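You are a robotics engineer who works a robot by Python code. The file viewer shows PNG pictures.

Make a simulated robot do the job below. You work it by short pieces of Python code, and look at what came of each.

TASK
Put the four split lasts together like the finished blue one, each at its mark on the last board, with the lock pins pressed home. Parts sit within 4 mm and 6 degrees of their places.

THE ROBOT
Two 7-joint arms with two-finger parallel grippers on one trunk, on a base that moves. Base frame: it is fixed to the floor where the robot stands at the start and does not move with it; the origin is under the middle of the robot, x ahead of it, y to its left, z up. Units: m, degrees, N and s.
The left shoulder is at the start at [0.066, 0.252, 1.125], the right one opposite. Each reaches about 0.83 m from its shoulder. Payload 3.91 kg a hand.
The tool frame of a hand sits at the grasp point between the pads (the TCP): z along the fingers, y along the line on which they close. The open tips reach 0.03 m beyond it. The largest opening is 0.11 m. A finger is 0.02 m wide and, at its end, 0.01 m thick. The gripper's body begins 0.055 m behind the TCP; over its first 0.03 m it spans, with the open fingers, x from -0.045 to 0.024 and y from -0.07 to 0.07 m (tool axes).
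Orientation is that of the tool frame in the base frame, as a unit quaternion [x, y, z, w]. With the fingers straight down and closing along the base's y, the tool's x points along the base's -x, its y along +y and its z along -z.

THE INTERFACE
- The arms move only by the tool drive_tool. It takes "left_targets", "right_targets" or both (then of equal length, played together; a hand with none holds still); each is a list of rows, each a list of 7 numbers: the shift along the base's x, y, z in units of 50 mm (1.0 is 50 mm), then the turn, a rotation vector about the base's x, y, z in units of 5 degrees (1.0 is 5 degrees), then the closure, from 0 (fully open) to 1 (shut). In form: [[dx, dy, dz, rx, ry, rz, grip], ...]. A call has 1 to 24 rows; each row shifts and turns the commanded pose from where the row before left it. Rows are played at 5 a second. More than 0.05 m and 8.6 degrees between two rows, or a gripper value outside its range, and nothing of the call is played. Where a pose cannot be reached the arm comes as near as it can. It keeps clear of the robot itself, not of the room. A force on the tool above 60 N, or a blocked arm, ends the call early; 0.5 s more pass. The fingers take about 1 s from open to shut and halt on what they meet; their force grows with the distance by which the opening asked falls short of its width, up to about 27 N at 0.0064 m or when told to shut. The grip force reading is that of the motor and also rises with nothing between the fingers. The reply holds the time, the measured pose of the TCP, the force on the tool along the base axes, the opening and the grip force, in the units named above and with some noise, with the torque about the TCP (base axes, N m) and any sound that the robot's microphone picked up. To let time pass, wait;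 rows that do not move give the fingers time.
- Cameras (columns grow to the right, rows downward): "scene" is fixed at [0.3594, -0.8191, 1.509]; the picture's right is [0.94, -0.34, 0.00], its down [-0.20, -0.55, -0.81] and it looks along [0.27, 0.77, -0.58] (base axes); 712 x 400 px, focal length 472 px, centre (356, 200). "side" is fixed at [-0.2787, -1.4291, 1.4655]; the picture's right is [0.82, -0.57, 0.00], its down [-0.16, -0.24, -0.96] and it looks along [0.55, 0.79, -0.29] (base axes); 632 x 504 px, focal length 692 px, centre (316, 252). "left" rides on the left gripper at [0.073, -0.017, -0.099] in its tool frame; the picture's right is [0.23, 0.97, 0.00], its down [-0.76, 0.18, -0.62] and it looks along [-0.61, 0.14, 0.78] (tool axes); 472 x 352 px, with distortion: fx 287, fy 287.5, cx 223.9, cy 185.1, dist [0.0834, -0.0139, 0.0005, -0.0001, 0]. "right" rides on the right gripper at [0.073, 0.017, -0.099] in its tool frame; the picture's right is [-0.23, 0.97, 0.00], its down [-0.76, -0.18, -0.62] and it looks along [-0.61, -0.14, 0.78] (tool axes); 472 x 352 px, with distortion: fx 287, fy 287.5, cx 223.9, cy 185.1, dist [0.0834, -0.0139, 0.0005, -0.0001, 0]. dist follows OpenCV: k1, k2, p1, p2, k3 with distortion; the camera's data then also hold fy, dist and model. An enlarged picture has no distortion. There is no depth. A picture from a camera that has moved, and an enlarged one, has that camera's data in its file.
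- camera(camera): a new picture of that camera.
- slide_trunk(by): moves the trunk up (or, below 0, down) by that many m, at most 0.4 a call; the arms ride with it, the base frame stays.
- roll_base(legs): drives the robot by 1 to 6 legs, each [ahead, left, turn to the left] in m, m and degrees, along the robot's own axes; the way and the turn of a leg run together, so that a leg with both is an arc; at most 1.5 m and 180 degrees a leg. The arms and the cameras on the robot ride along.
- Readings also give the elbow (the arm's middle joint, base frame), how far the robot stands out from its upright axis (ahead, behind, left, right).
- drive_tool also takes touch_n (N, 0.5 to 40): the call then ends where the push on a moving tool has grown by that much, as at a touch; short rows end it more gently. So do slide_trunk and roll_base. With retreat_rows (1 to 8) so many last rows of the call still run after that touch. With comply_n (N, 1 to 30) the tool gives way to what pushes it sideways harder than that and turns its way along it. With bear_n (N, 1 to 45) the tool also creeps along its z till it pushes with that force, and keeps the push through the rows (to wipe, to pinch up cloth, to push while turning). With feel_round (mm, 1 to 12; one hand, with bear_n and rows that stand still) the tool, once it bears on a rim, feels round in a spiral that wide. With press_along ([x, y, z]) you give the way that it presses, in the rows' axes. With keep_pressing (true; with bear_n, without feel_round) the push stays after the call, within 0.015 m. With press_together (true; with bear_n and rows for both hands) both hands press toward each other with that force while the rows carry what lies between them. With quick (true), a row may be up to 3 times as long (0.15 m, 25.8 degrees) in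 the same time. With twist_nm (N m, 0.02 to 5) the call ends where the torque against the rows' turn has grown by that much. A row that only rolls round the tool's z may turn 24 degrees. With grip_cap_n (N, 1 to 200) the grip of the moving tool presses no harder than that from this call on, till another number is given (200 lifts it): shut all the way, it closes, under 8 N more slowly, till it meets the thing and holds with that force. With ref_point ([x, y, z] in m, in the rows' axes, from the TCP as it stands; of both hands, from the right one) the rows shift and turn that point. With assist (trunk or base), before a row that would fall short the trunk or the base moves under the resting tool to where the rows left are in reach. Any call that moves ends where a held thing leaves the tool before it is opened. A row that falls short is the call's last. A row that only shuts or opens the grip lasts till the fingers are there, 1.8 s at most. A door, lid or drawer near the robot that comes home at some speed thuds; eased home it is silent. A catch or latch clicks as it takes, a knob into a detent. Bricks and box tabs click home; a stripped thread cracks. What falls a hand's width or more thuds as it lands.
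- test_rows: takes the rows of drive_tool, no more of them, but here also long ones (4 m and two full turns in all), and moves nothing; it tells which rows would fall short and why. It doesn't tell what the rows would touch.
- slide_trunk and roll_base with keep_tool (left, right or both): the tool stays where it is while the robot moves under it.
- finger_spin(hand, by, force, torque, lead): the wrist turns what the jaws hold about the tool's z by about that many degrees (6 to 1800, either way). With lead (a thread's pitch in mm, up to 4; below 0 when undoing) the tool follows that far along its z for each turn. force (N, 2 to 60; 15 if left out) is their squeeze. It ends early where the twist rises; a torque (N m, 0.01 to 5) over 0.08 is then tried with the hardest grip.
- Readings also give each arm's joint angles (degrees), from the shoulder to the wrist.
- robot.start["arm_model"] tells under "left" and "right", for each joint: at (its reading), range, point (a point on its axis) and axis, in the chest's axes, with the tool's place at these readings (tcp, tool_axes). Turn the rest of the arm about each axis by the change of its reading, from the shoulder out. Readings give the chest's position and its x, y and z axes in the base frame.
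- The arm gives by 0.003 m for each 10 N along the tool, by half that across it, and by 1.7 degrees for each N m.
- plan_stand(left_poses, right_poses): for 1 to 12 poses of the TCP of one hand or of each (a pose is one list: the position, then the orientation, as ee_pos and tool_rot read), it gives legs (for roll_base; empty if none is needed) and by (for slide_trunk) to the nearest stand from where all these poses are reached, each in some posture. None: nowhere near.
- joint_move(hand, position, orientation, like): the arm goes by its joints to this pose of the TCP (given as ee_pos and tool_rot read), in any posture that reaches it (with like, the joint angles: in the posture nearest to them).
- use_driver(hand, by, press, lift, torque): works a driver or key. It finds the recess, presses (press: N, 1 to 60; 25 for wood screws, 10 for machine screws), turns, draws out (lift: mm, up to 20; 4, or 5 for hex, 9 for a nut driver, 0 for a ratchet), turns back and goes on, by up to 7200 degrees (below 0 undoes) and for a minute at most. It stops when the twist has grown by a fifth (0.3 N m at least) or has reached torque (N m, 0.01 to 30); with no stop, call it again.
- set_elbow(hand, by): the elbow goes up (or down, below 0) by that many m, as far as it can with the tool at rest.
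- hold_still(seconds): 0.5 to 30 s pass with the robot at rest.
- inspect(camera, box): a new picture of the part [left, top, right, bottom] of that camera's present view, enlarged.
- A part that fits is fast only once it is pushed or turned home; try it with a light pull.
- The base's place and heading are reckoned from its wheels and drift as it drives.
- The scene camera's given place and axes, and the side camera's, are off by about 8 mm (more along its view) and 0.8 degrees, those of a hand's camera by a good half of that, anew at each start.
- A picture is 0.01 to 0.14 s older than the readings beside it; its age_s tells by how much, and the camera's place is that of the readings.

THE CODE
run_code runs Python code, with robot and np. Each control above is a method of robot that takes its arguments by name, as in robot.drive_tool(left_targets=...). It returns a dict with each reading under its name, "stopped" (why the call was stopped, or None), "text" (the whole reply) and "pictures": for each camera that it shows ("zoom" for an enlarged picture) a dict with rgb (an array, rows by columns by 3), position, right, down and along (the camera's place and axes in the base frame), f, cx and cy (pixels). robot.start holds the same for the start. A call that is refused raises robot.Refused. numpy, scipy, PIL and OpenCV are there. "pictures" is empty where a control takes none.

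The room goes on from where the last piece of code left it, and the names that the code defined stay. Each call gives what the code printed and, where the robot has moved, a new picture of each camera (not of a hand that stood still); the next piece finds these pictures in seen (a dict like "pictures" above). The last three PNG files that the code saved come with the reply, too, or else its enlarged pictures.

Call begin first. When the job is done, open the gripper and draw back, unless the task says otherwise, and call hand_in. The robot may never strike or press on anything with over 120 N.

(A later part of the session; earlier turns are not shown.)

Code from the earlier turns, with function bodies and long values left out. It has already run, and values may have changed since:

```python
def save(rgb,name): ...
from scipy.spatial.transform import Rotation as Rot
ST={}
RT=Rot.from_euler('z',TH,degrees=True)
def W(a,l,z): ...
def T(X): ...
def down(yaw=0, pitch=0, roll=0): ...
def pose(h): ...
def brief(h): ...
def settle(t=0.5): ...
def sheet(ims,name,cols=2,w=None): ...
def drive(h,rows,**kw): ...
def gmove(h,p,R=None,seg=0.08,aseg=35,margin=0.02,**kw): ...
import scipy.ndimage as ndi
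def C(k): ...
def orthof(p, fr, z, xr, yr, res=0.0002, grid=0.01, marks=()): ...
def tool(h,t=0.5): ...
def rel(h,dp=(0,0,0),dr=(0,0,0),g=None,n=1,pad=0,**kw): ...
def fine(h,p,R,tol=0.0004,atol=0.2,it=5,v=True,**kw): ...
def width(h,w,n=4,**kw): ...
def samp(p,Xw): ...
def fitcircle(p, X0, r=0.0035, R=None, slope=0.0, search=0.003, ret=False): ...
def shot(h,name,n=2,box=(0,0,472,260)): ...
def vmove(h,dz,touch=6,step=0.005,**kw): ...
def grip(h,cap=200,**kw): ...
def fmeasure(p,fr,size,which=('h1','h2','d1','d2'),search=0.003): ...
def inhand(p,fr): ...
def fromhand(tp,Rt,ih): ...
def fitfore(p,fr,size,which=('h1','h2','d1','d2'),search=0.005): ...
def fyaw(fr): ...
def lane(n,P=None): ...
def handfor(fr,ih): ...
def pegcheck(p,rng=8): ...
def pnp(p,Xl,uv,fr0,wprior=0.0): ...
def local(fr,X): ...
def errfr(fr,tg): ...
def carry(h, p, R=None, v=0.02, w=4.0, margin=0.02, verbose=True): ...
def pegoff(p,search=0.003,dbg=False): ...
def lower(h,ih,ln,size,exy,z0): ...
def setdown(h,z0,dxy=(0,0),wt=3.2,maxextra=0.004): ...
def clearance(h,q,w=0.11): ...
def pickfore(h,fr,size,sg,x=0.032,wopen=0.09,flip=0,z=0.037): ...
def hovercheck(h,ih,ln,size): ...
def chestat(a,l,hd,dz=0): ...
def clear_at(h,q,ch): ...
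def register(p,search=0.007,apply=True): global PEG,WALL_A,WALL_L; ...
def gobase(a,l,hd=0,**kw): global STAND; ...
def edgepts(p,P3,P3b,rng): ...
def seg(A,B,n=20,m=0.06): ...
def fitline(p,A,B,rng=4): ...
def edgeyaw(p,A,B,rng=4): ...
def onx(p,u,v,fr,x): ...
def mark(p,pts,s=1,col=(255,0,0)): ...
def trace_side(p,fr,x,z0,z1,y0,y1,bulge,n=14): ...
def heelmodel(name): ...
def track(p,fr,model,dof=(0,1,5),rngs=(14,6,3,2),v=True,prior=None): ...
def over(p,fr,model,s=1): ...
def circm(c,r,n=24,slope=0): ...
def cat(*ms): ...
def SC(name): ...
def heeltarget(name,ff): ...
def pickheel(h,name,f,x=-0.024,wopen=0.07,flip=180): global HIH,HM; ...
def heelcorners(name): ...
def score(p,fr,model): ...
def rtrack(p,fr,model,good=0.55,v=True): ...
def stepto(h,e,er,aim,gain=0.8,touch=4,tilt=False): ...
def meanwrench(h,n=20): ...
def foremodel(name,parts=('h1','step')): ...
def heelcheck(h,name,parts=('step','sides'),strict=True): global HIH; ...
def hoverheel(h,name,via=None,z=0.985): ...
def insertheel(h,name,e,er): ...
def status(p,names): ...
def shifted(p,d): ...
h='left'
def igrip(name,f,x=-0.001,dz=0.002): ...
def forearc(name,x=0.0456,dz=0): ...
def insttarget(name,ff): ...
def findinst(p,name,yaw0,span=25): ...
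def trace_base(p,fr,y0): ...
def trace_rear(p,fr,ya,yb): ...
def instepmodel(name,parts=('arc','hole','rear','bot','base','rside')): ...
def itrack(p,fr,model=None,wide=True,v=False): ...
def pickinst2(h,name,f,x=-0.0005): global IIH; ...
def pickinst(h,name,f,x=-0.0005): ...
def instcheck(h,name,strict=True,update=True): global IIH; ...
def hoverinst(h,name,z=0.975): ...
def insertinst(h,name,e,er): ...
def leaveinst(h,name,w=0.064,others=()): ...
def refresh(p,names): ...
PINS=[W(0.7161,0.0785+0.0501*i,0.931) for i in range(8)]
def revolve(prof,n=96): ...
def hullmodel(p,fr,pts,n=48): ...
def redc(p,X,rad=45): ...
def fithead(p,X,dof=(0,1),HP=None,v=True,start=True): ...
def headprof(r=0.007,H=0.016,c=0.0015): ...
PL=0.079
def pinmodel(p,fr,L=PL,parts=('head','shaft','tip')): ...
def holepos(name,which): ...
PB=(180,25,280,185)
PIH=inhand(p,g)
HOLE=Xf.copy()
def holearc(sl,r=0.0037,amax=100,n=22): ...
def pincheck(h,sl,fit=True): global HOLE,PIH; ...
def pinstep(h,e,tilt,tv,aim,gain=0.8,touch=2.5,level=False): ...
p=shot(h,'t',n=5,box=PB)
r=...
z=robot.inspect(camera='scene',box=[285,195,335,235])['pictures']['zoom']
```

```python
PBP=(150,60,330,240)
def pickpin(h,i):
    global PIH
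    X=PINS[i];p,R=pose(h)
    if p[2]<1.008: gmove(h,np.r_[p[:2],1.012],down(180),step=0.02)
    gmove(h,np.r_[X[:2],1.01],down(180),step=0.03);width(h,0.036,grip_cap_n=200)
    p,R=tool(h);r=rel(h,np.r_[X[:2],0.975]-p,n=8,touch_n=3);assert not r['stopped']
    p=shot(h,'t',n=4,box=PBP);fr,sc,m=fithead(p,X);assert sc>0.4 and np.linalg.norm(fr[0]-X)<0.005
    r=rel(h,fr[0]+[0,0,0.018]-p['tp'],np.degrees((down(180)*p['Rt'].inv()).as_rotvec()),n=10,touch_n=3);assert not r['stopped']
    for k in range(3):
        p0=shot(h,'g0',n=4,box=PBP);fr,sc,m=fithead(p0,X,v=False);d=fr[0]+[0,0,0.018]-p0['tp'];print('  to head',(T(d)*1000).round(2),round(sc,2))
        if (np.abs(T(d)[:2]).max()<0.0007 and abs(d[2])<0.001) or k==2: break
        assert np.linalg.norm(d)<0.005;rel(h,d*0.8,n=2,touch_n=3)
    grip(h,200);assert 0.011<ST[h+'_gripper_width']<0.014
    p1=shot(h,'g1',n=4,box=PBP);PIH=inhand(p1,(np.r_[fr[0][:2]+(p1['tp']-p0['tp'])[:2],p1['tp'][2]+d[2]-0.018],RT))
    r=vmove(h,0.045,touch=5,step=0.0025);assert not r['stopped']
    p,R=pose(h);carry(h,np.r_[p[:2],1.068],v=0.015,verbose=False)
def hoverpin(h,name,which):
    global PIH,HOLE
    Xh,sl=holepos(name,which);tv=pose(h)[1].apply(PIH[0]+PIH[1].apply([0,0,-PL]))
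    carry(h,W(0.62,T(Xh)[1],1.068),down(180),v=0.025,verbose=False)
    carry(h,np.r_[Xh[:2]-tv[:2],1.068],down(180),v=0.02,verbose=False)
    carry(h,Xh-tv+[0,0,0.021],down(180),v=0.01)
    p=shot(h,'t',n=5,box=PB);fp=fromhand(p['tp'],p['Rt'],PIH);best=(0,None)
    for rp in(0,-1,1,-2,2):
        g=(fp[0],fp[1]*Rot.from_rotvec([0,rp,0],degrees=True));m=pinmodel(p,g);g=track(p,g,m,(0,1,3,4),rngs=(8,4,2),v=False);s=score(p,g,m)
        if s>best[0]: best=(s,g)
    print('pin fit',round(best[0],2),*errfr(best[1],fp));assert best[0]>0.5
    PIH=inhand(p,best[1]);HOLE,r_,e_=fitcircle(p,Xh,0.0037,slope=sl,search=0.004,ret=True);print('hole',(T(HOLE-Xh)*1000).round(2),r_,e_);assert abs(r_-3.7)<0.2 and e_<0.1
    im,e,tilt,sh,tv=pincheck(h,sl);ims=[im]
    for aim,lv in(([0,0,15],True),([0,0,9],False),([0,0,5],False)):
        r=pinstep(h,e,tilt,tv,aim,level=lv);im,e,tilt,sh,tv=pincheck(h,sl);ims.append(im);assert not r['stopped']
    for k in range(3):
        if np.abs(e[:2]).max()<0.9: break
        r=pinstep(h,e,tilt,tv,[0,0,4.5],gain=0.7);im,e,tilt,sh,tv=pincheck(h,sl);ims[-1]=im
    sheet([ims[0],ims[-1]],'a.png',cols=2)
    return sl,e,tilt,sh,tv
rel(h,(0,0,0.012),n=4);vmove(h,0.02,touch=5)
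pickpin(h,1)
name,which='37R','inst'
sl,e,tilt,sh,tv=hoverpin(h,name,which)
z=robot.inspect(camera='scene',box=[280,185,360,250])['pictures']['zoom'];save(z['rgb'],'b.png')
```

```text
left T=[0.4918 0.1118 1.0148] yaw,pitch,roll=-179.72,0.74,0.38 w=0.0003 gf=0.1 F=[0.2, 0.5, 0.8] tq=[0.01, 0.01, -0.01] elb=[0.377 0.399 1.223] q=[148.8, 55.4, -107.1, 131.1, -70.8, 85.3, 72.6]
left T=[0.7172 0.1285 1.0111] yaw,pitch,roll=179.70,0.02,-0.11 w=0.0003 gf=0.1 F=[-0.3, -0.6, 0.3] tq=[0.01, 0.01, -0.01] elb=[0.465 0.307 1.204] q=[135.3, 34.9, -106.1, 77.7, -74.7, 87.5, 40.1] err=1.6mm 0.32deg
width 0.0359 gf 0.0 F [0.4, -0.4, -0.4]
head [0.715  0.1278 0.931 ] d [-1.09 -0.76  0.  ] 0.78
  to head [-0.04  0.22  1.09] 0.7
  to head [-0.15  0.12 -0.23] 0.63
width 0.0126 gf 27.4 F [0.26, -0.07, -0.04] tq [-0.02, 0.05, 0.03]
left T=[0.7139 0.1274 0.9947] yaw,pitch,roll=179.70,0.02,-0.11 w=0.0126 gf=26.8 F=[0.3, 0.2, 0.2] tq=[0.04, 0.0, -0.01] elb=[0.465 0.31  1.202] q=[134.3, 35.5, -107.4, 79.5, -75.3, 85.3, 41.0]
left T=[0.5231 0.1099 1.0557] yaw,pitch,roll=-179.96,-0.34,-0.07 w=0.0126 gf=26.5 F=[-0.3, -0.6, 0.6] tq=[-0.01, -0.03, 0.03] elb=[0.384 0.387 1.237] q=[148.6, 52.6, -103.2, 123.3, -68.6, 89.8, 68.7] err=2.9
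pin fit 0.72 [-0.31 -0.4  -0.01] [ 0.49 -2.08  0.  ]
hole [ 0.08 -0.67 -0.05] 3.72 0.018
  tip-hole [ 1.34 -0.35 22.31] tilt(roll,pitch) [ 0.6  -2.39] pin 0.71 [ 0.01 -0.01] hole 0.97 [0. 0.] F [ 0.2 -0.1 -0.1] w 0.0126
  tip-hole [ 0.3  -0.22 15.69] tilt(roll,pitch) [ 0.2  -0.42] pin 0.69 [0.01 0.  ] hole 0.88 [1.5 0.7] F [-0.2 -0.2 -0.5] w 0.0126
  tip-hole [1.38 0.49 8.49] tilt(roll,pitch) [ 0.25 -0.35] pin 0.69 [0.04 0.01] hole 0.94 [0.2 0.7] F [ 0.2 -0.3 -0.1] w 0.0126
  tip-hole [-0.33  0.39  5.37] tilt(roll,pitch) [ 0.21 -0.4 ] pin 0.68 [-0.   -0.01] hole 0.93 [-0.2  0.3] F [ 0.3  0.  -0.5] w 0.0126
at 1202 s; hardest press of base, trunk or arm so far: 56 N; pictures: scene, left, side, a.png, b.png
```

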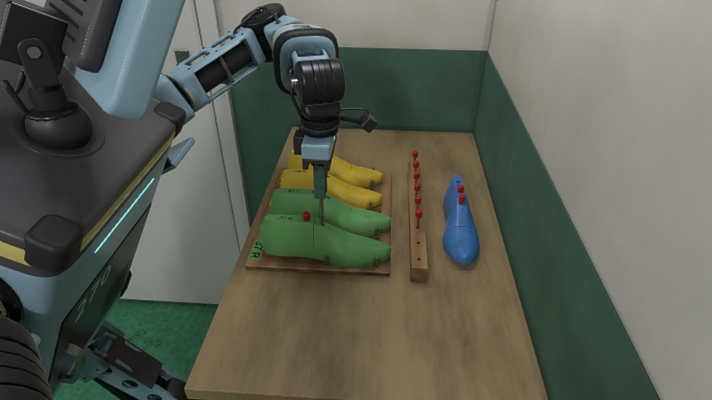

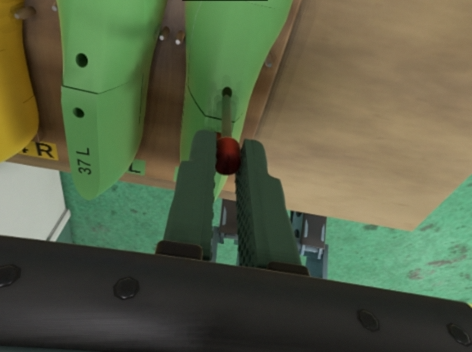

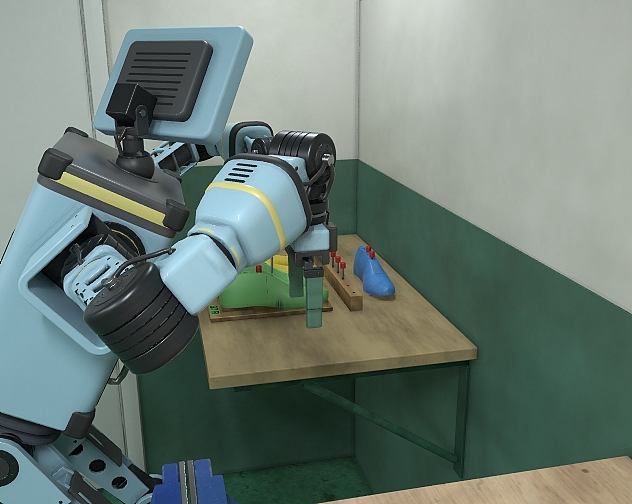

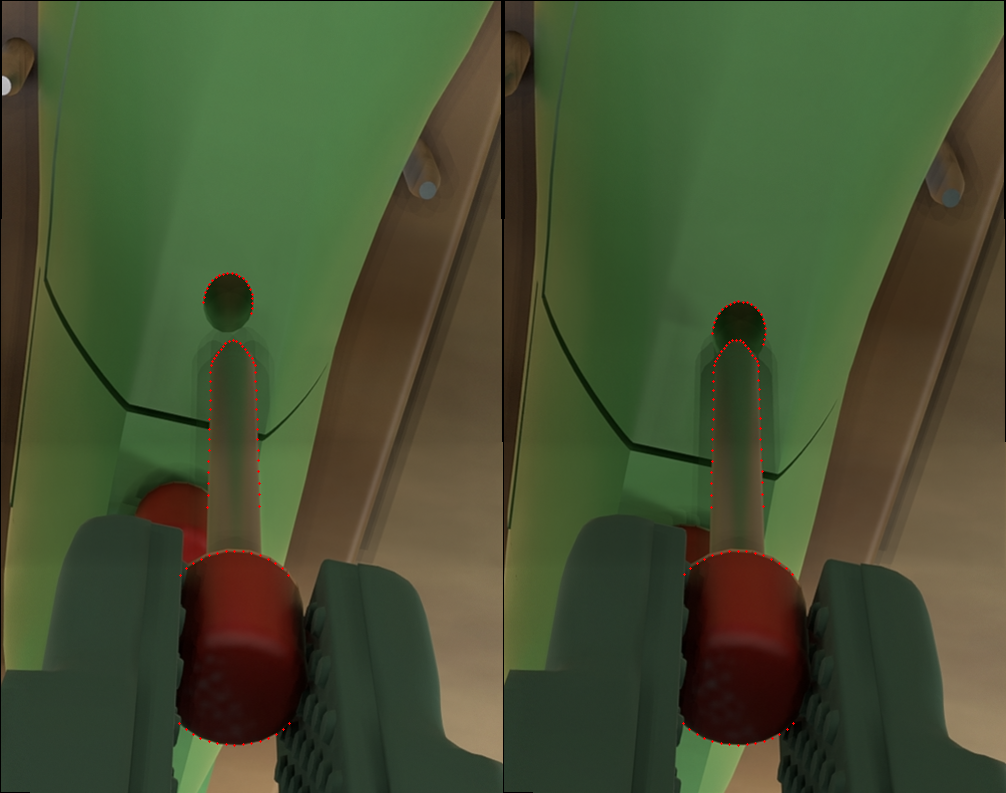

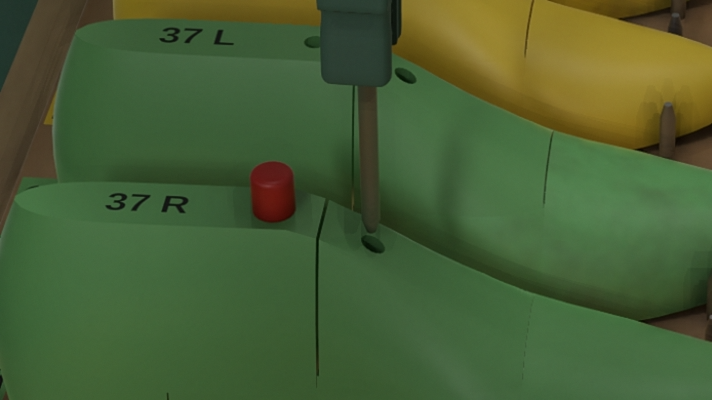

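```python
def feedpin(h,sl,e,tilt,sh,tv):
    ims=[]
    for aim in ([0,0,-3],[0,0,-11]):
        r=pinstep(h,e,tilt,tv,aim,gain=0.6,touch=3);im,e,tilt,sh,tv=pincheck(h,sl,fit=False);ims.append(im)
        if r['stopped'] or np.abs(ST[h+'_mean force']).max()>2.5: sheet(ims[-2:],'a.png');return False,e
    n=0
    while e[2]>-45:
        r=pinstep(h,e*[sh>0.75,sh>0.75,1],tilt,tv,[0,0,e[2]-6],gain=0.4,touch=14);im,e,tilt,sh,tv=pincheck(h,sl,fit=False);ims.append(im)
        F=np.array(ST[h+'_mean force'])
        if r['stopped'] or np.abs(F[:2]).max()>3 or F[2]>13: sheet(ims[-2:],'a.png');return False,e
        n+=F[2]>3
        if n>=2 or (n==1 and F[2]>6.5): break
    sheet(ims[-2:],'a.png');return n>0,e
okk,e=feedpin(h,sl,e,tilt,sh,tv);print(okk)
z=robot.inspect(camera='scene',box=[280,185,360,250])['pictures']['zoom'];save(z['rgb'],'b.png')
```

```text
tip-hole [-0.11 -0.68 -3.8 ] tilt(roll,pitch) [ 0.24 -0.44] pin 0.69 [0.01 0.  ] hole 0.86 [-0.3  0.7] F [-0.  -0.4 -0.4] w 0.0126
  tip-hole [ -0.59   0.08 -11.74] tilt(roll,pitch) [ 0.2  -0.43] pin 0.65 [-0.49 -0.16] hole 0.94 [0.3 0.8] F [-0.2 -0.1 -0. ] w 0.0126
  tip-hole [  0.04   0.07 -17.64] tilt(roll,pitch) [ 0.22 -0.41] pin 0.59 [-1.88 -0.52] hole 0.9 [0.6 1.6] F [ 0.1 -0.  -0.2] w 0.0126
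  tip-hole [  0.25   0.63 -22.57] tilt(roll,pitch) [ 0.3  -0.39] pin 0.52 [-2.19 -0.7 ] hole 0.88 [0.1 1. ] F [-0.   0.2  2.3] w 0.0126
  tip-hole [ -0.57   0.33 -29.89] tilt(roll,pitch) [ 0.21 -0.38] pin 0.47 [-2.34 -0.74] hole 0.91 [0.7 0.9] F [ 0.2 -0.1  2.3] w 0.0126
  tip-hole [ -0.75  -0.03 -33.17] tilt(roll,pitch) [ 0.39 -0.52] pin 0.44 [-2.31 -0.3 ] hole 0.95 [0.2 0.7] F [0.1 0.9 8. ] w 0.0126
True
at 1213 s; hardest press of base, trunk or arm so far: 56 N; pictures: scene, left, side, a.png, b.png
```

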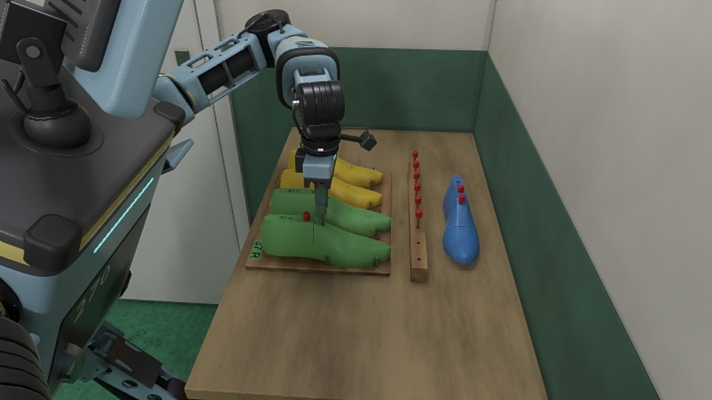

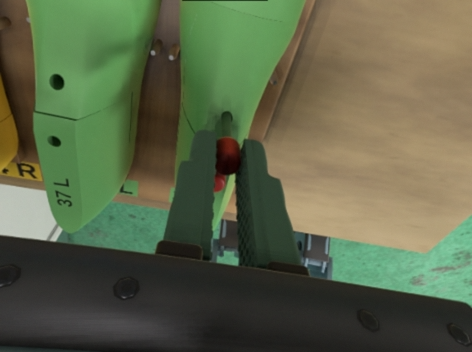

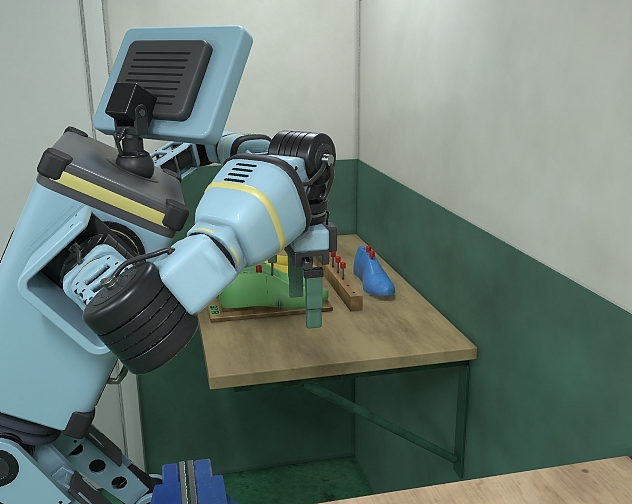

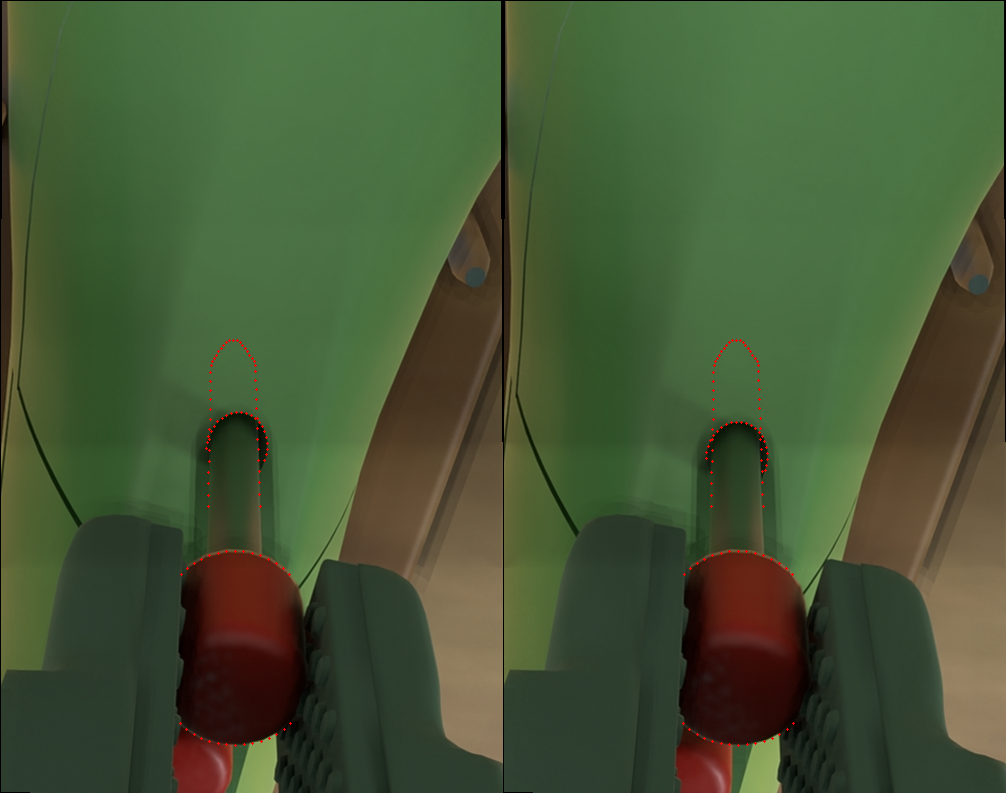

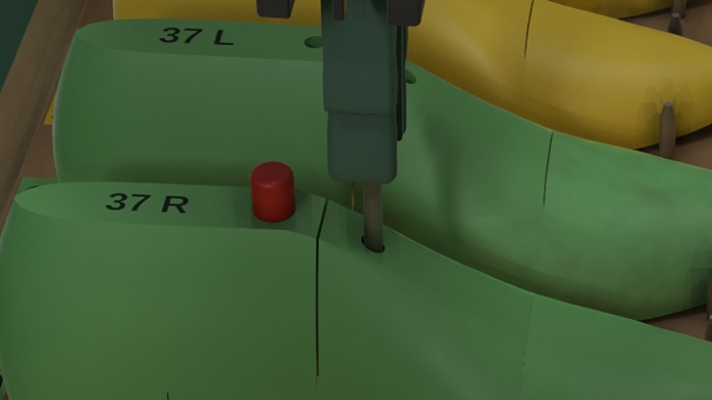

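```python
def presspin(h,depth):
    top=HOLE+[0,0,depth/1000+PL]
    width(h,0.024,n=5)
    p,R=tool(h);r=rel(h,np.r_[HOLE[:2],top[2]+0.031+0.007]-p,np.degrees((down(180)*R.inv()).as_rotvec()),n=8,touch_n=4);assert not r['stopped']
    width(h,0.0,n=4,grip_cap_n=10);assert ST[h+'_gripper_width']<0.003
    p,R=tool(h);print('over head',(T(p-top)*1000).round(1));snapz=None;log=[]
    rel(h,np.r_[(HOLE-p)[:2]*0.7,-0.003],n=2,touch_n=4)
    for i in range(18):
        r=rel(h,(0,0,-0.0035),n=3,pad=2,touch_n=22);F=T(np.array(ST[h+'_mean force']));z=pose(h)[0][2];log.append((round(float(1000*(z-0.031-HOLE[2])),1),*F.round(1).tolist()))
        if 'snap' in r['text'] or 'click' in r['text']: snapz=z
        if r['stopped'] or F[2]>19 or np.abs(F[:2]).max()>5: break
    print(log);print('snap at',snapz,'end',z)
    rel(h,(0,0,0.012),n=5);vmove(h,0.025,touch=5)
    return snapz is not None
print(presspin(h,e[2]))
z=robot.inspect(camera='scene',box=[270,190,370,265])['pictures']['zoom'];save(z['rgb'],'b.png')
z=robot.inspect(camera='side',box=[215,245,295,305])['pictures']['zoom'];save(z['rgb'],'c.png')
```

```text
width 0.0237 gf 0.1 F [0.5, -0.8, 0.5]
width 0.0002 gf 0.0 F [0.6, -0.8, -0.4]
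over head [ 1.3  0.1 37. ]
  >> stopped in row 2 (left hand): the force on the tool changed by as much as was asked; the commanded pose now lies on the row's line, as far along as the tool got ["stopped in row 2 (left hand): the force on the tool changed by as much as was asked; the commanded pose now lies on the row's line, as far along as the tool got"]
  >> None ['heard: snap']
[(49.4, 0.0, 0.9, 9.0), (44.9, -0.1, 0.4, 8.2), (42.8, -0.5, 0.0, 7.8), (39.0, 0.1, 0.1, 8.1), (34.3, -0.5, 0.5, 7.6), (30.7, -0.2, 0.7, 7.5), (27.7, -0.1, 0.9, 8.0), (23.6, -0.6, 0.6, 7.7), (21.0, -0.2, 0.0, 7.8), (19.2, 0.4, 1.2, 10.5), (19.1, -0.6, 2.2, 18.5), (19.1, -0.5, 1.3, 27.3)]
snap at 0.9865 end 0.9864
left T=[0.5249 0.1117 1.0099] yaw,pitch,roll=179.57,0.43,0.20 w=0.0002 gf=0.1 F=[-0.3, -0.2, -0.8] tq=[0.01, 0.03, -0.04] elb=[0.388 0.389 1.217] q=[144.5, 53.1, -106.1, 125.0, -73.5, 85.6, 68.7]
True
at 1238 s; hardest press of base, trunk or arm so far: 56 N; pictures: scene, left, side, b.png, c.png
```

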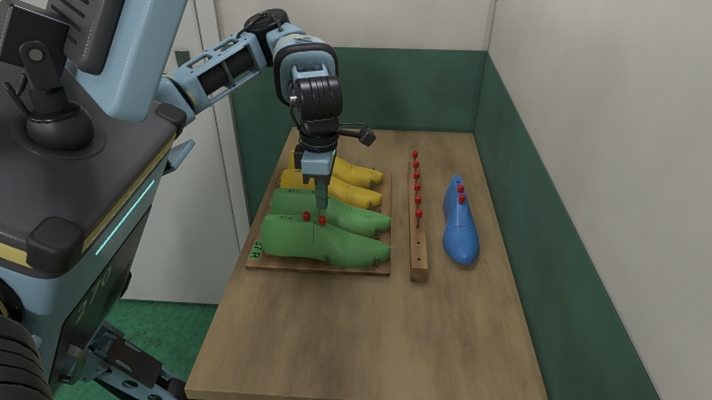

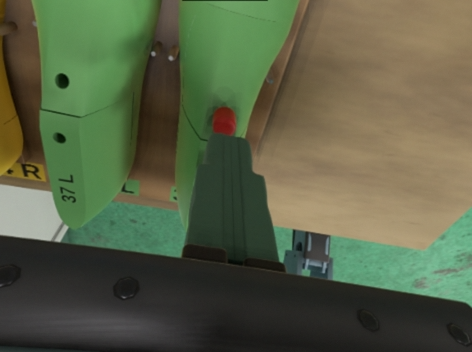

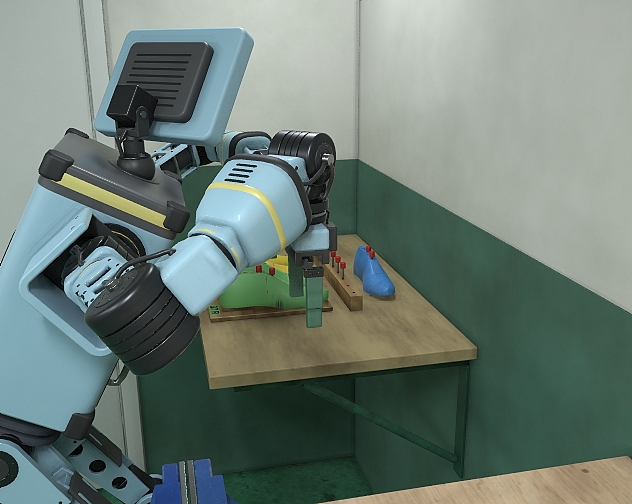

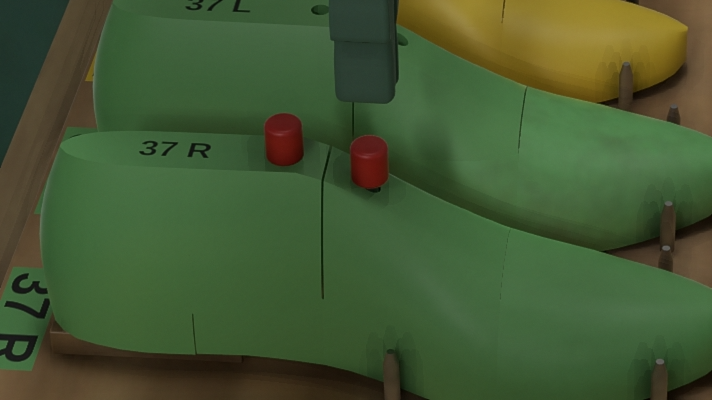

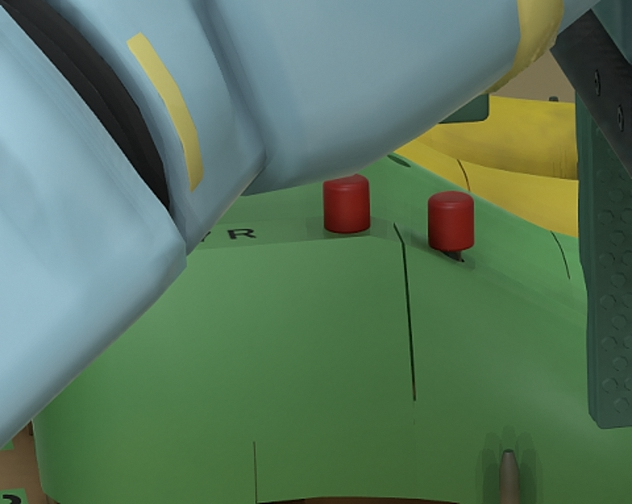

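```python
def presspin(h,depth):
    top=HOLE+[0,0,depth/1000+PL]
    width(h,0.024,n=5)
    p,R=tool(h);r=rel(h,np.r_[HOLE[:2],top[2]+0.031+0.012]-p,np.degrees((down(180)*R.inv()).as_rotvec()),n=8,touch_n=4);assert not r['stopped']
    width(h,0.0,n=4,grip_cap_n=10);assert ST[h+'_gripper_width']<0.003
    p,R=tool(h);print('over head',(T(p-top)*1000).round(1));snapz=None;log=[]
    rel(h,np.r_[(HOLE-p)[:2]*0.7,-0.003],n=2,touch_n=4)
    for i in range(20):
        r=rel(h,(0,0,-0.0035),n=3,pad=2,touch_n=22);F=T(np.array(ST[h+'_mean force']));z=pose(h)[0][2];log.append((round(float(1000*(z-0.031-HOLE[2])),1),*F.round(1).tolist()))
        if 'snap' in r['text'] or 'click' in r['text']: snapz=z
        if r['stopped'] or F[2]>17 or np.abs(F[:2]).max()>5: break
    print(log);print('snap at',snapz,'end',z)
    rel(h,(0,0,0.012),n=5);vmove(h,0.025,touch=5)
    return snapz is not None
def dopin(h,i,name,which):
    pickpin(h,i)
    sl,e,tilt,sh,tv=hoverpin(h,name,which)
    assert np.abs(e[:2]).max()<1.2 and sh>0.7 and np.abs(tilt).max()<1
    okk,e=feedpin(h,sl,e,tilt,sh,tv);assert okk
    return presspin(h,e[2])
print(dopin(h,2,'37L','heel'))
z=robot.inspect(camera='scene',box=[265,165,375,245])['pictures']['zoom'];save(z['rgb'],'b.png')
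```

```text
left T=[0.7158 0.1786 1.0115] yaw,pitch,roll=179.93,0.13,-0.09 w=0.0002 gf=0.1 F=[0.3, 0.6, 0.3] tq=[0.03, 0.03, -0.02] elb=[0.447 0.33  1.2  ] q=[135.3, 40.2, -105.4, 77.7, -76.2, 89.2, 35.5] err=1.5mm 0.18deg
width 0.036 gf 0.0 F [0.8, 0.0, 0.4]
head [0.7155 0.1787 0.931 ] d [-0.57 -0.04  0.  ] 0.73
  to head [-0.65 -0.41 -0.47] 0.61
width 0.0125 gf 27.5 F [0.26, -0.2, -0.02] tq [0.04, 0.02, -0.01]
left T=[0.7159 0.1786 0.9944] yaw,pitch,roll=179.93,0.02,-0.11 w=0.0125 gf=26.5 F=[-0.4, -0.2, -0.1] tq=[0.0, -0.03, -0.01] elb=[0.449 0.337 1.192] q=[132.4, 40.8, -105.3, 78.5, -77.8, 87.2, 35.8]
  >> stopped in row 5 (left hand): the held thing left the tool; the commanded pose is now the measured one ['heard: thud', 'stopped in row 5 (left hand): the held thing left the tool; the commanded pose is now the measured one']
Traceback (most recent call last):
  File "code144", line 22, in <module>
    print(dopin(h,2,'37L','heel'))
          ~~~~~^^^^^^^^^^^^^^^^^^
  File "code144", line 18, in dopin
    sl,e,tilt,sh,tv=hoverpin(h,name,which)
                    ~~~~~~~~^^^^^^^^^^^^^^
  File "code141", line 22, in hoverpin
    carry(h,W(0.62,T(Xh)[1],1.068),down(180),v=0.025,verbose=False)
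    ~~~~~^^^^^^^^^^^^^^^^^^^^^^^^^^^^^^^^^^^^^^^^^^^^^^^^^^^^^^^^^^
  File "code49", line 18, in carry
    if r['stopped'] or e>0.012: raise RuntimeError('stopped/short')
                                ^^^^^^^^^^^^^^^^^^^^^^^^^^^^^^^^^^^
RuntimeError: stopped/short
at 1258 s; hardest press of base, trunk or arm so far: 56 N; pictures: scene, left, side, 3161_zoom.png, 3162_zoom.png, 3163_zoom.png
```

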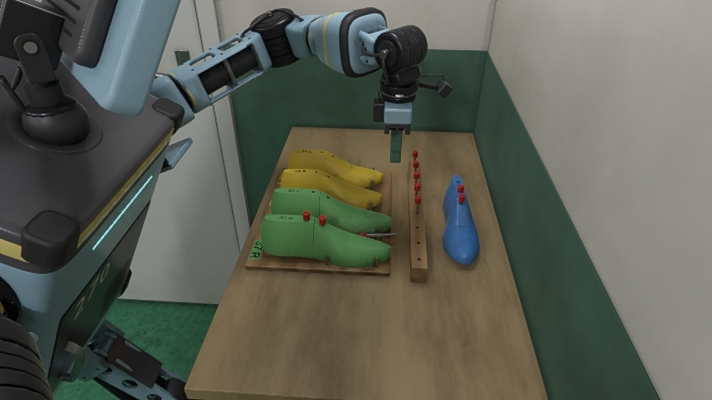

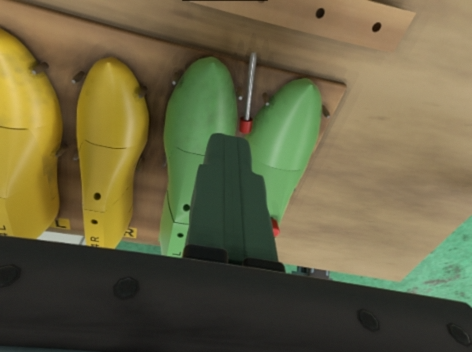

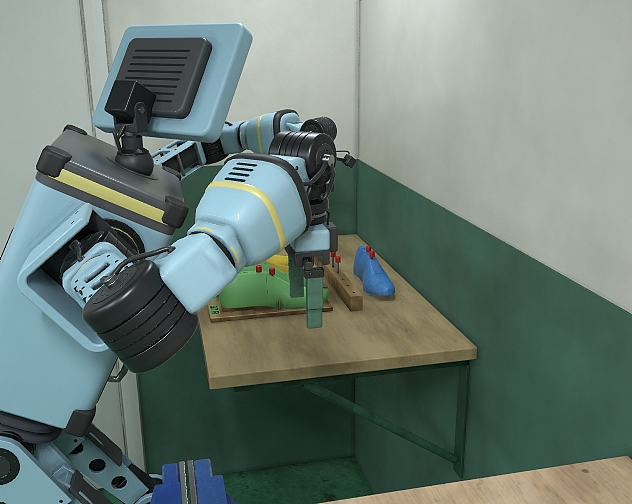

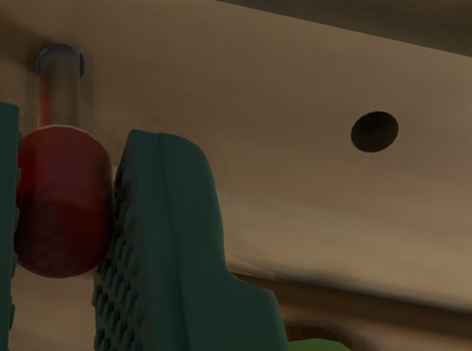

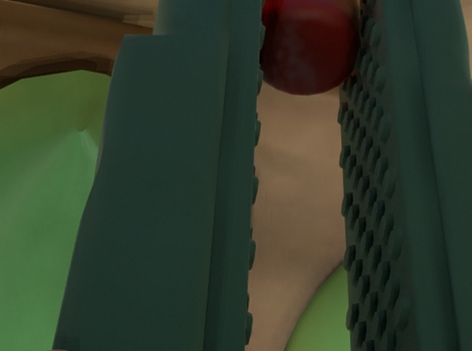

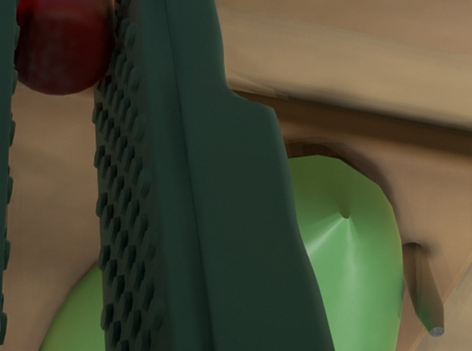

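```python
print(brief(h))
z=robot.inspect(camera='scene',box=[335,205,425,270])['pictures']['zoom'];save(z['rgb'],'b.png')
width(h,0.07,grip_cap_n=200)
gmove(h,W(0.66,0.17,0.99),down(180),step=0.02)
d1=shot(h,'d1',n=3,box=(80,0,400,220));save(d1['rgb'],'a.png')
z=robot.inspect(camera='side',box=[280,265,360,325])['pictures']['zoom'];save(z['rgb'],'c.png')
```

```text
left T=[0.6608 0.1959 1.0682] yaw,pitch,roll=179.82,-0.40,0.27 w=0.0 gf=21.2 F=[-0.4, -0.7, 0.8] tq=[-0.02, -0.02, -0.03] elb=[0.409 0.371 1.221] q=[140.9, 49.3, -102.4, 90.4, -74.8, 95.0, 40.2]
width 0.0698 gf 0.0 F [0.3, 0.4, 0.3]
left T=[0.6593 0.1704 0.9906] yaw,pitch,roll=179.81,0.05,0.36 w=0.0698 gf=0.0 F=[-0.4, 0.4, 0.3] tq=[0.02, -0.01, 0.02] elb=[0.422 0.367 1.195] q=[135.8, 47.9, -106.4, 94.7, -78.0, 86.1, 44.6] err=1.0mm 0.41deg
at 1263 s; hardest press of base, trunk or arm so far: 56 N; pictures: scene, left, side, b.png, a.png, c.png
```

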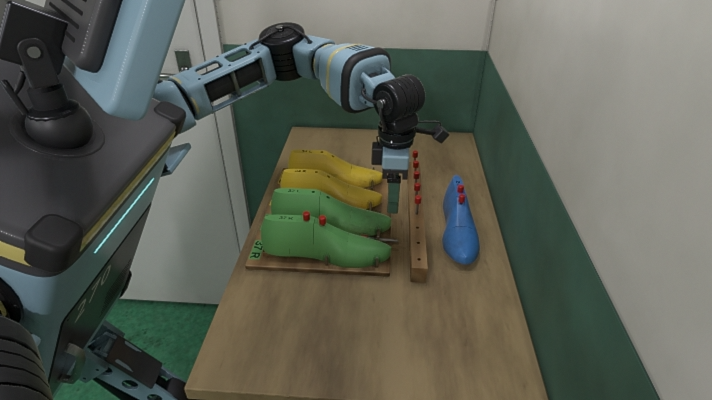

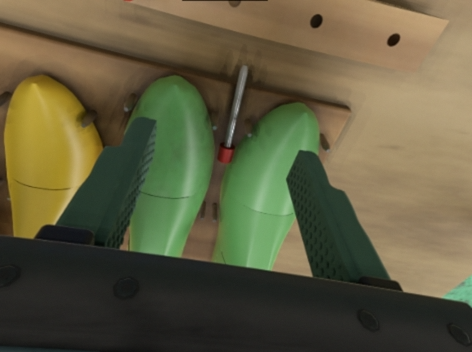

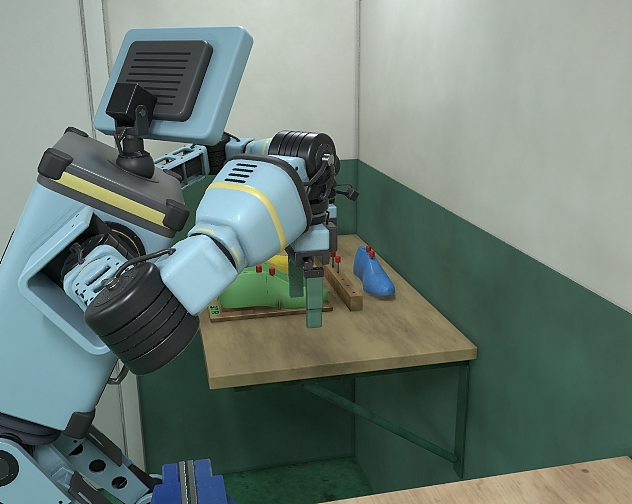

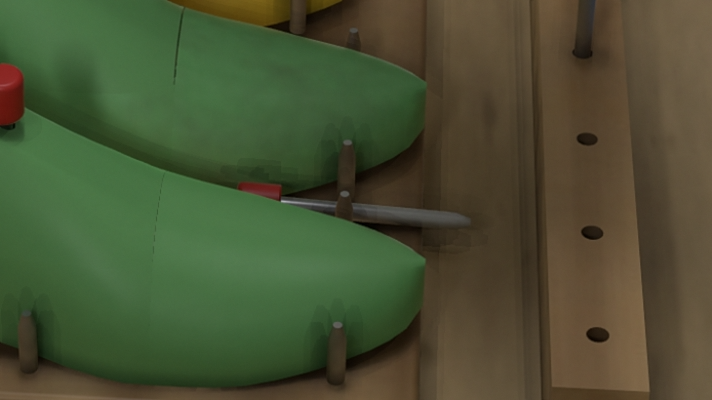

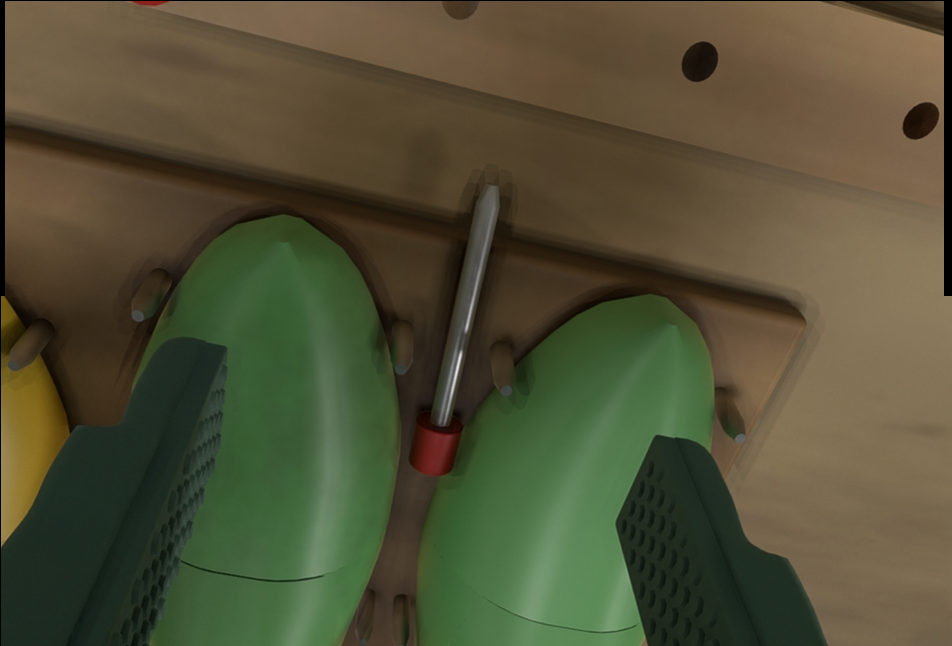

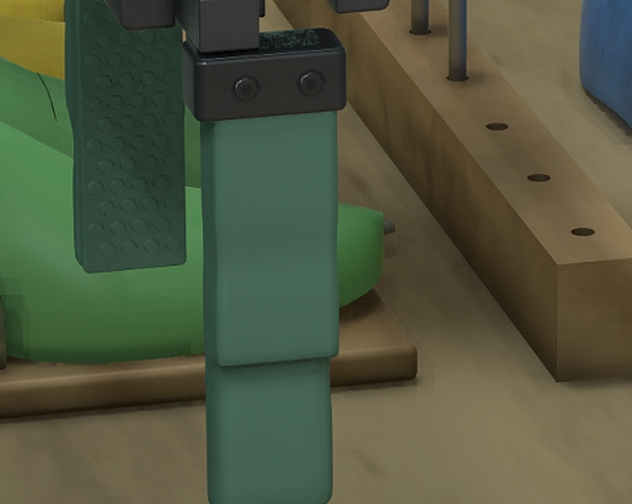

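```python
GD=0.0  # head top below the TCP
def pickpin(h,i,X=None,cap=16):
    global PIH
    X=PINS[i] if X is None else X;p,R=pose(h)
    if p[2]<1.008: gmove(h,np.r_[p[:2],1.012],down(180),step=0.02)
    gmove(h,np.r_[X[:2],1.01],down(180),step=0.03);width(h,0.032,grip_cap_n=200)
    p,R=tool(h);r=rel(h,np.r_[X[:2],0.972]-p,n=8,touch_n=3);assert not r['stopped']
    p=shot(h,'t',n=4,box=PBP);fr,sc,m=fithead(p,X);assert sc>0.4 and np.linalg.norm(fr[0]-X)<0.005
    r=rel(h,fr[0]+[0,0,GD+0.002]-p['tp'],np.degrees((down(180)*p['Rt'].inv()).as_rotvec()),n=12,touch_n=3);assert not r['stopped']
    for k in range(3):
        p0=shot(h,'g0',n=4,box=PBP);fr,sc,m=fithead(p0,X,v=False);d=fr[0]+[0,0,GD]-p0['tp'];print('  to head',(T(d)*1000).round(2),round(sc,2))
        if (np.abs(T(d)[:2]).max()<0.0008 and abs(d[2])<0.001) or k==2: break
        assert np.linalg.norm(d)<0.006;rel(h,d*0.8,n=2,touch_n=3)
    grip(h,cap);assert 0.011<ST[h+'_gripper_width']<0.0145
    p1=shot(h,'g1',n=4,box=PBP);PIH=inhand(p1,(np.r_[fr[0][:2]+(p1['tp']-p0['tp'])[:2],p1['tp'][2]+d[2]-GD],RT))
    r=vmove(h,0.02,touch=5,step=0.0025);assert not r['stopped']
    # shake test while the tip is still in the rack
    drive(h,[[0,0,s*0.006/0.05,0,0,0,1.0] for s in(1,0,-1,0,1,0,-1,0)])
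    p2=shot(h,'g2',n=4,box=PBP);sheet([p1,p2],'c.png')
    a,b=[(q['rgb'][...,0]>1.9*q['rgb'][...,1].astype(float)+5)[300:560,230:400] for q in(p1,p2)];print('head shift px',np.subtract(ndi.center_of_mass(b),ndi.center_of_mass(a)).round(1),ST[h+'_gripper_width'])
    r=vmove(h,0.03,touch=5,step=0.0025);assert not r['stopped']
pickpin(h,3)
```

```text
left T=[0.6589 0.1697 1.0104] yaw,pitch,roll=-179.71,0.04,-0.22 w=0.0698 gf=0.0 F=[0.1, -0.5, 0.0] tq=[0.01, -0.02, -0.01] elb=[0.421 0.368 1.202] q=[137.5, 47.4, -105.4, 93.9, -76.9, 88.8, 45.0] err=2.0mm 0.37deg
left T=[0.7165 0.2286 1.0087] yaw,pitch,roll=179.82,0.27,-0.18 w=0.0698 gf=0.1 F=[0.2, -0.9, -0.6] tq=[0.0, 0.01, 0.01] elb=[0.436 0.354 1.191] q=[134.3, 44.8, -104.8, 75.6, -77.9, 90.3, 29.2] err=1.4mm 0.37deg
width 0.0321 gf 0.2 F [0.4, -0.6, -0.4]
head [0.7158 0.2289 0.931 ] d [-0.34  0.05  0.  ] 0.76
  to head [-1.59 -1.42 -2.33] 0.55
  to head [-0.92  0.14 -1.14] 0.58
  to head [0.4  0.33 0.93] 0.54
width 0.013 gf 15.9 F [-0.07, 0.3, 0.18] tq [0.0, 0.02, -0.01]
left T=[0.7144 0.2281 0.9506] yaw,pitch,roll=179.82,-0.31,0.40 w=0.013 gf=15.4 F=[0.6, -0.6, -0.2] tq=[-0.01, 0.01, -0.02] elb=[0.435 0.361 1.169] q=[129.9, 46.2, -106.9, 78.5, -80.0, 83.4, 30.5]
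head shift px [-2.4  5.2] 0.013
left T=[0.7145 0.2283 0.981 ] yaw,pitch,roll=179.82,-0.20,0.43 w=0.013 gf=15.2 F=[0.4, 0.0, -0.5] tq=[-0.01, 0.01, -0.01] elb=[0.433 0.36  1.183] q=[132.1, 46.0, -105.3, 77.9, -79.2, 86.9, 30.2]
at 1286 s; hardest press of base, trunk or arm so far: 56 N; pictures: scene, left, side, c.png
```

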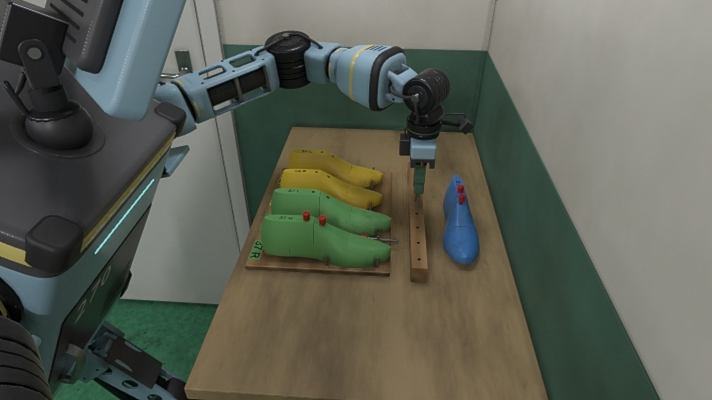

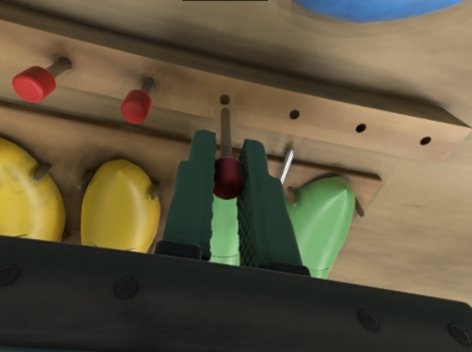

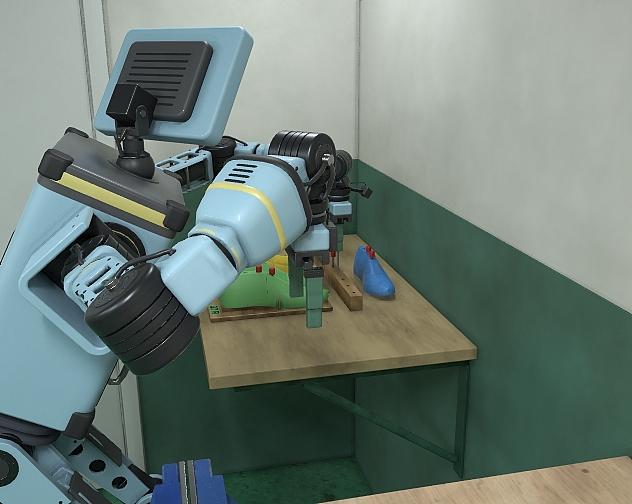

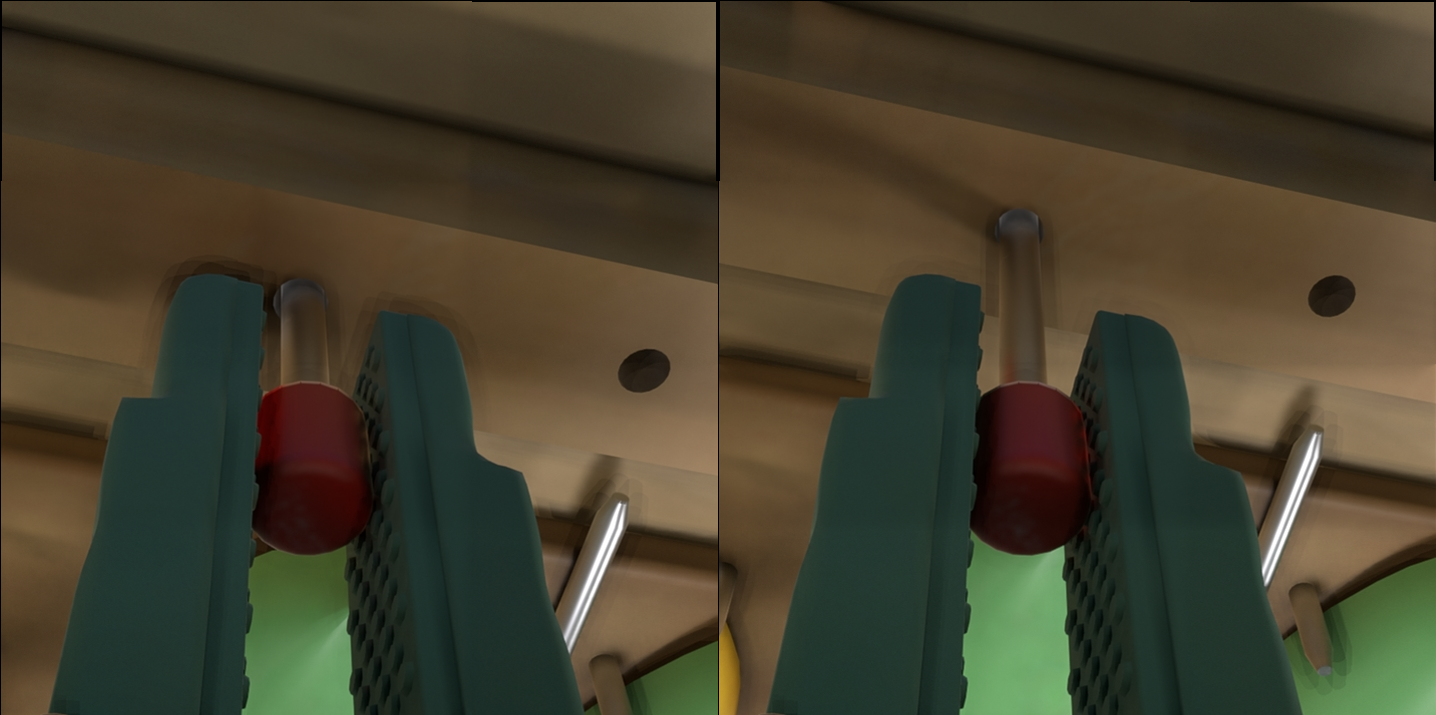

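```python
PB=(180,45,280,210)
def hoverpin(h,name,which):
    global PIH,HOLE
    Xh,sl=holepos(name,which);tv=pose(h)[1].apply(PIH[0]+PIH[1].apply([0,0,-PL]));l=T(Xh)[1]
    p,R=pose(h);carry(h,W(0.675,T(p)[1],0.925)-tv,down(180),v=0.008,verbose=False)
    carry(h,W(0.62,l,0.925)-tv,down(180),v=0.01,verbose=False)
    carry(h,W(0.555,l,Xh[2]+0.023)-tv,down(180),v=0.01,verbose=False)
    carry(h,Xh-tv+[0,0,0.021],down(180),v=0.008)
    p=shot(h,'t',n=5,box=PB);fp=fromhand(p['tp'],p['Rt'],PIH);best=(0,None)
    for rp in(0,-1,1,-2,2):
        g=(fp[0],fp[1]*Rot.from_rotvec([0,rp,0],degrees=True));m=pinmodel(p,g);g=track(p,g,m,(0,1,3,4),rngs=(8,4,2),v=False);s=score(p,g,m)
        if s>best[0]: best=(s,g)
    print('pin fit',round(best[0],2),*errfr(best[1],fp));save(over(p,best[1],m),'a.png');assert best[0]>0.45
    PIH=inhand(p,best[1]);HOLE,r_,e_=fitcircle(p,Xh,0.0037,slope=sl,search=0.004,ret=True);print('hole',(T(HOLE-Xh)*1000).round(2),r_,e_);assert abs(r_-3.7)<0.2 and e_<0.1
    im,e,tilt,sh,tv=pincheck(h,sl);ims=[im]
    for aim,lv in(([0,0,15],True),([0,0,9],False),([0,0,5],False)):
        r=pinstep(h,e,tilt,tv,aim,level=lv);im,e,tilt,sh,tv=pincheck(h,sl);ims.append(im);assert not r['stopped']
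    for k in range(3):
        if np.abs(e[:2]).max()<0.9: break
        r=pinstep(h,e,tilt,tv,[0,0,4.5],gain=0.7);im,e,tilt,sh,tv=pincheck(h,sl);ims[-1]=im
    sheet([ims[0],ims[-1]],'a.png',cols=2)
    return sl,e,tilt,sh,tv
name,which='37L','heel'
sl,e,tilt,sh,tv=hoverpin(h,name,which)
z=robot.inspect(camera='scene',box=[275,160,355,225])['pictures']['zoom'];save(z['rgb'],'b.png')
```

```text
left T=[0.4903 0.2069 1.0467] yaw,pitch,roll=-179.96,-0.16,0.20 w=0.013 gf=15.7 F=[-0.7, 0.0, -1.3] tq=[0.01, 0.01, 0.01] elb=[0.301 0.446 1.186] q=[148.0, 72.0, -101.7, 128.9, -71.9, 97.4, 57.4] err=2.7
pin fit 0.77 [ 0.01 -0.53  0.  ] [ 0.46 -1.29  0.  ]
hole [0.58 0.46 0.  ] 3.72 0.018
  tip-hole [-0.43 -0.51 20.23] tilt(roll,pitch) [ 0.64 -0.88] pin 0.75 [ 0.   -0.01] hole 0.98 [0.  0.1] F [ 0.2  0.3 -0.2] w 0.013
  tip-hole [ 0.22  1.03 15.58] tilt(roll,pitch) [ 0.15 -0.4 ] pin 0.76 [ 0.01 -0.02] hole 0.96 [ 0.1 -0.4] F [-0.1  0.2 -0.2] w 0.013
  tip-hole [ 1.53  0.36 10.23] tilt(roll,pitch) [ 0.18 -0.38] pin 0.73 [ 0.02 -0.01] hole 0.93 [-1.1 -0.1] F [-0.1 -0.1  0.3] w 0.013
  tip-hole [-0.31 -0.82  4.59] tilt(roll,pitch) [ 0.15 -0.43] pin 0.73 [-0.   -0.03] hole 0.91 [-0.3  0. ] F [ 0.2  0.3 -0.4] w 0.013
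at 1302 s; hardest press of base, trunk or arm so far: 56 N; pictures: scene, left, side, a.png, b.png
```

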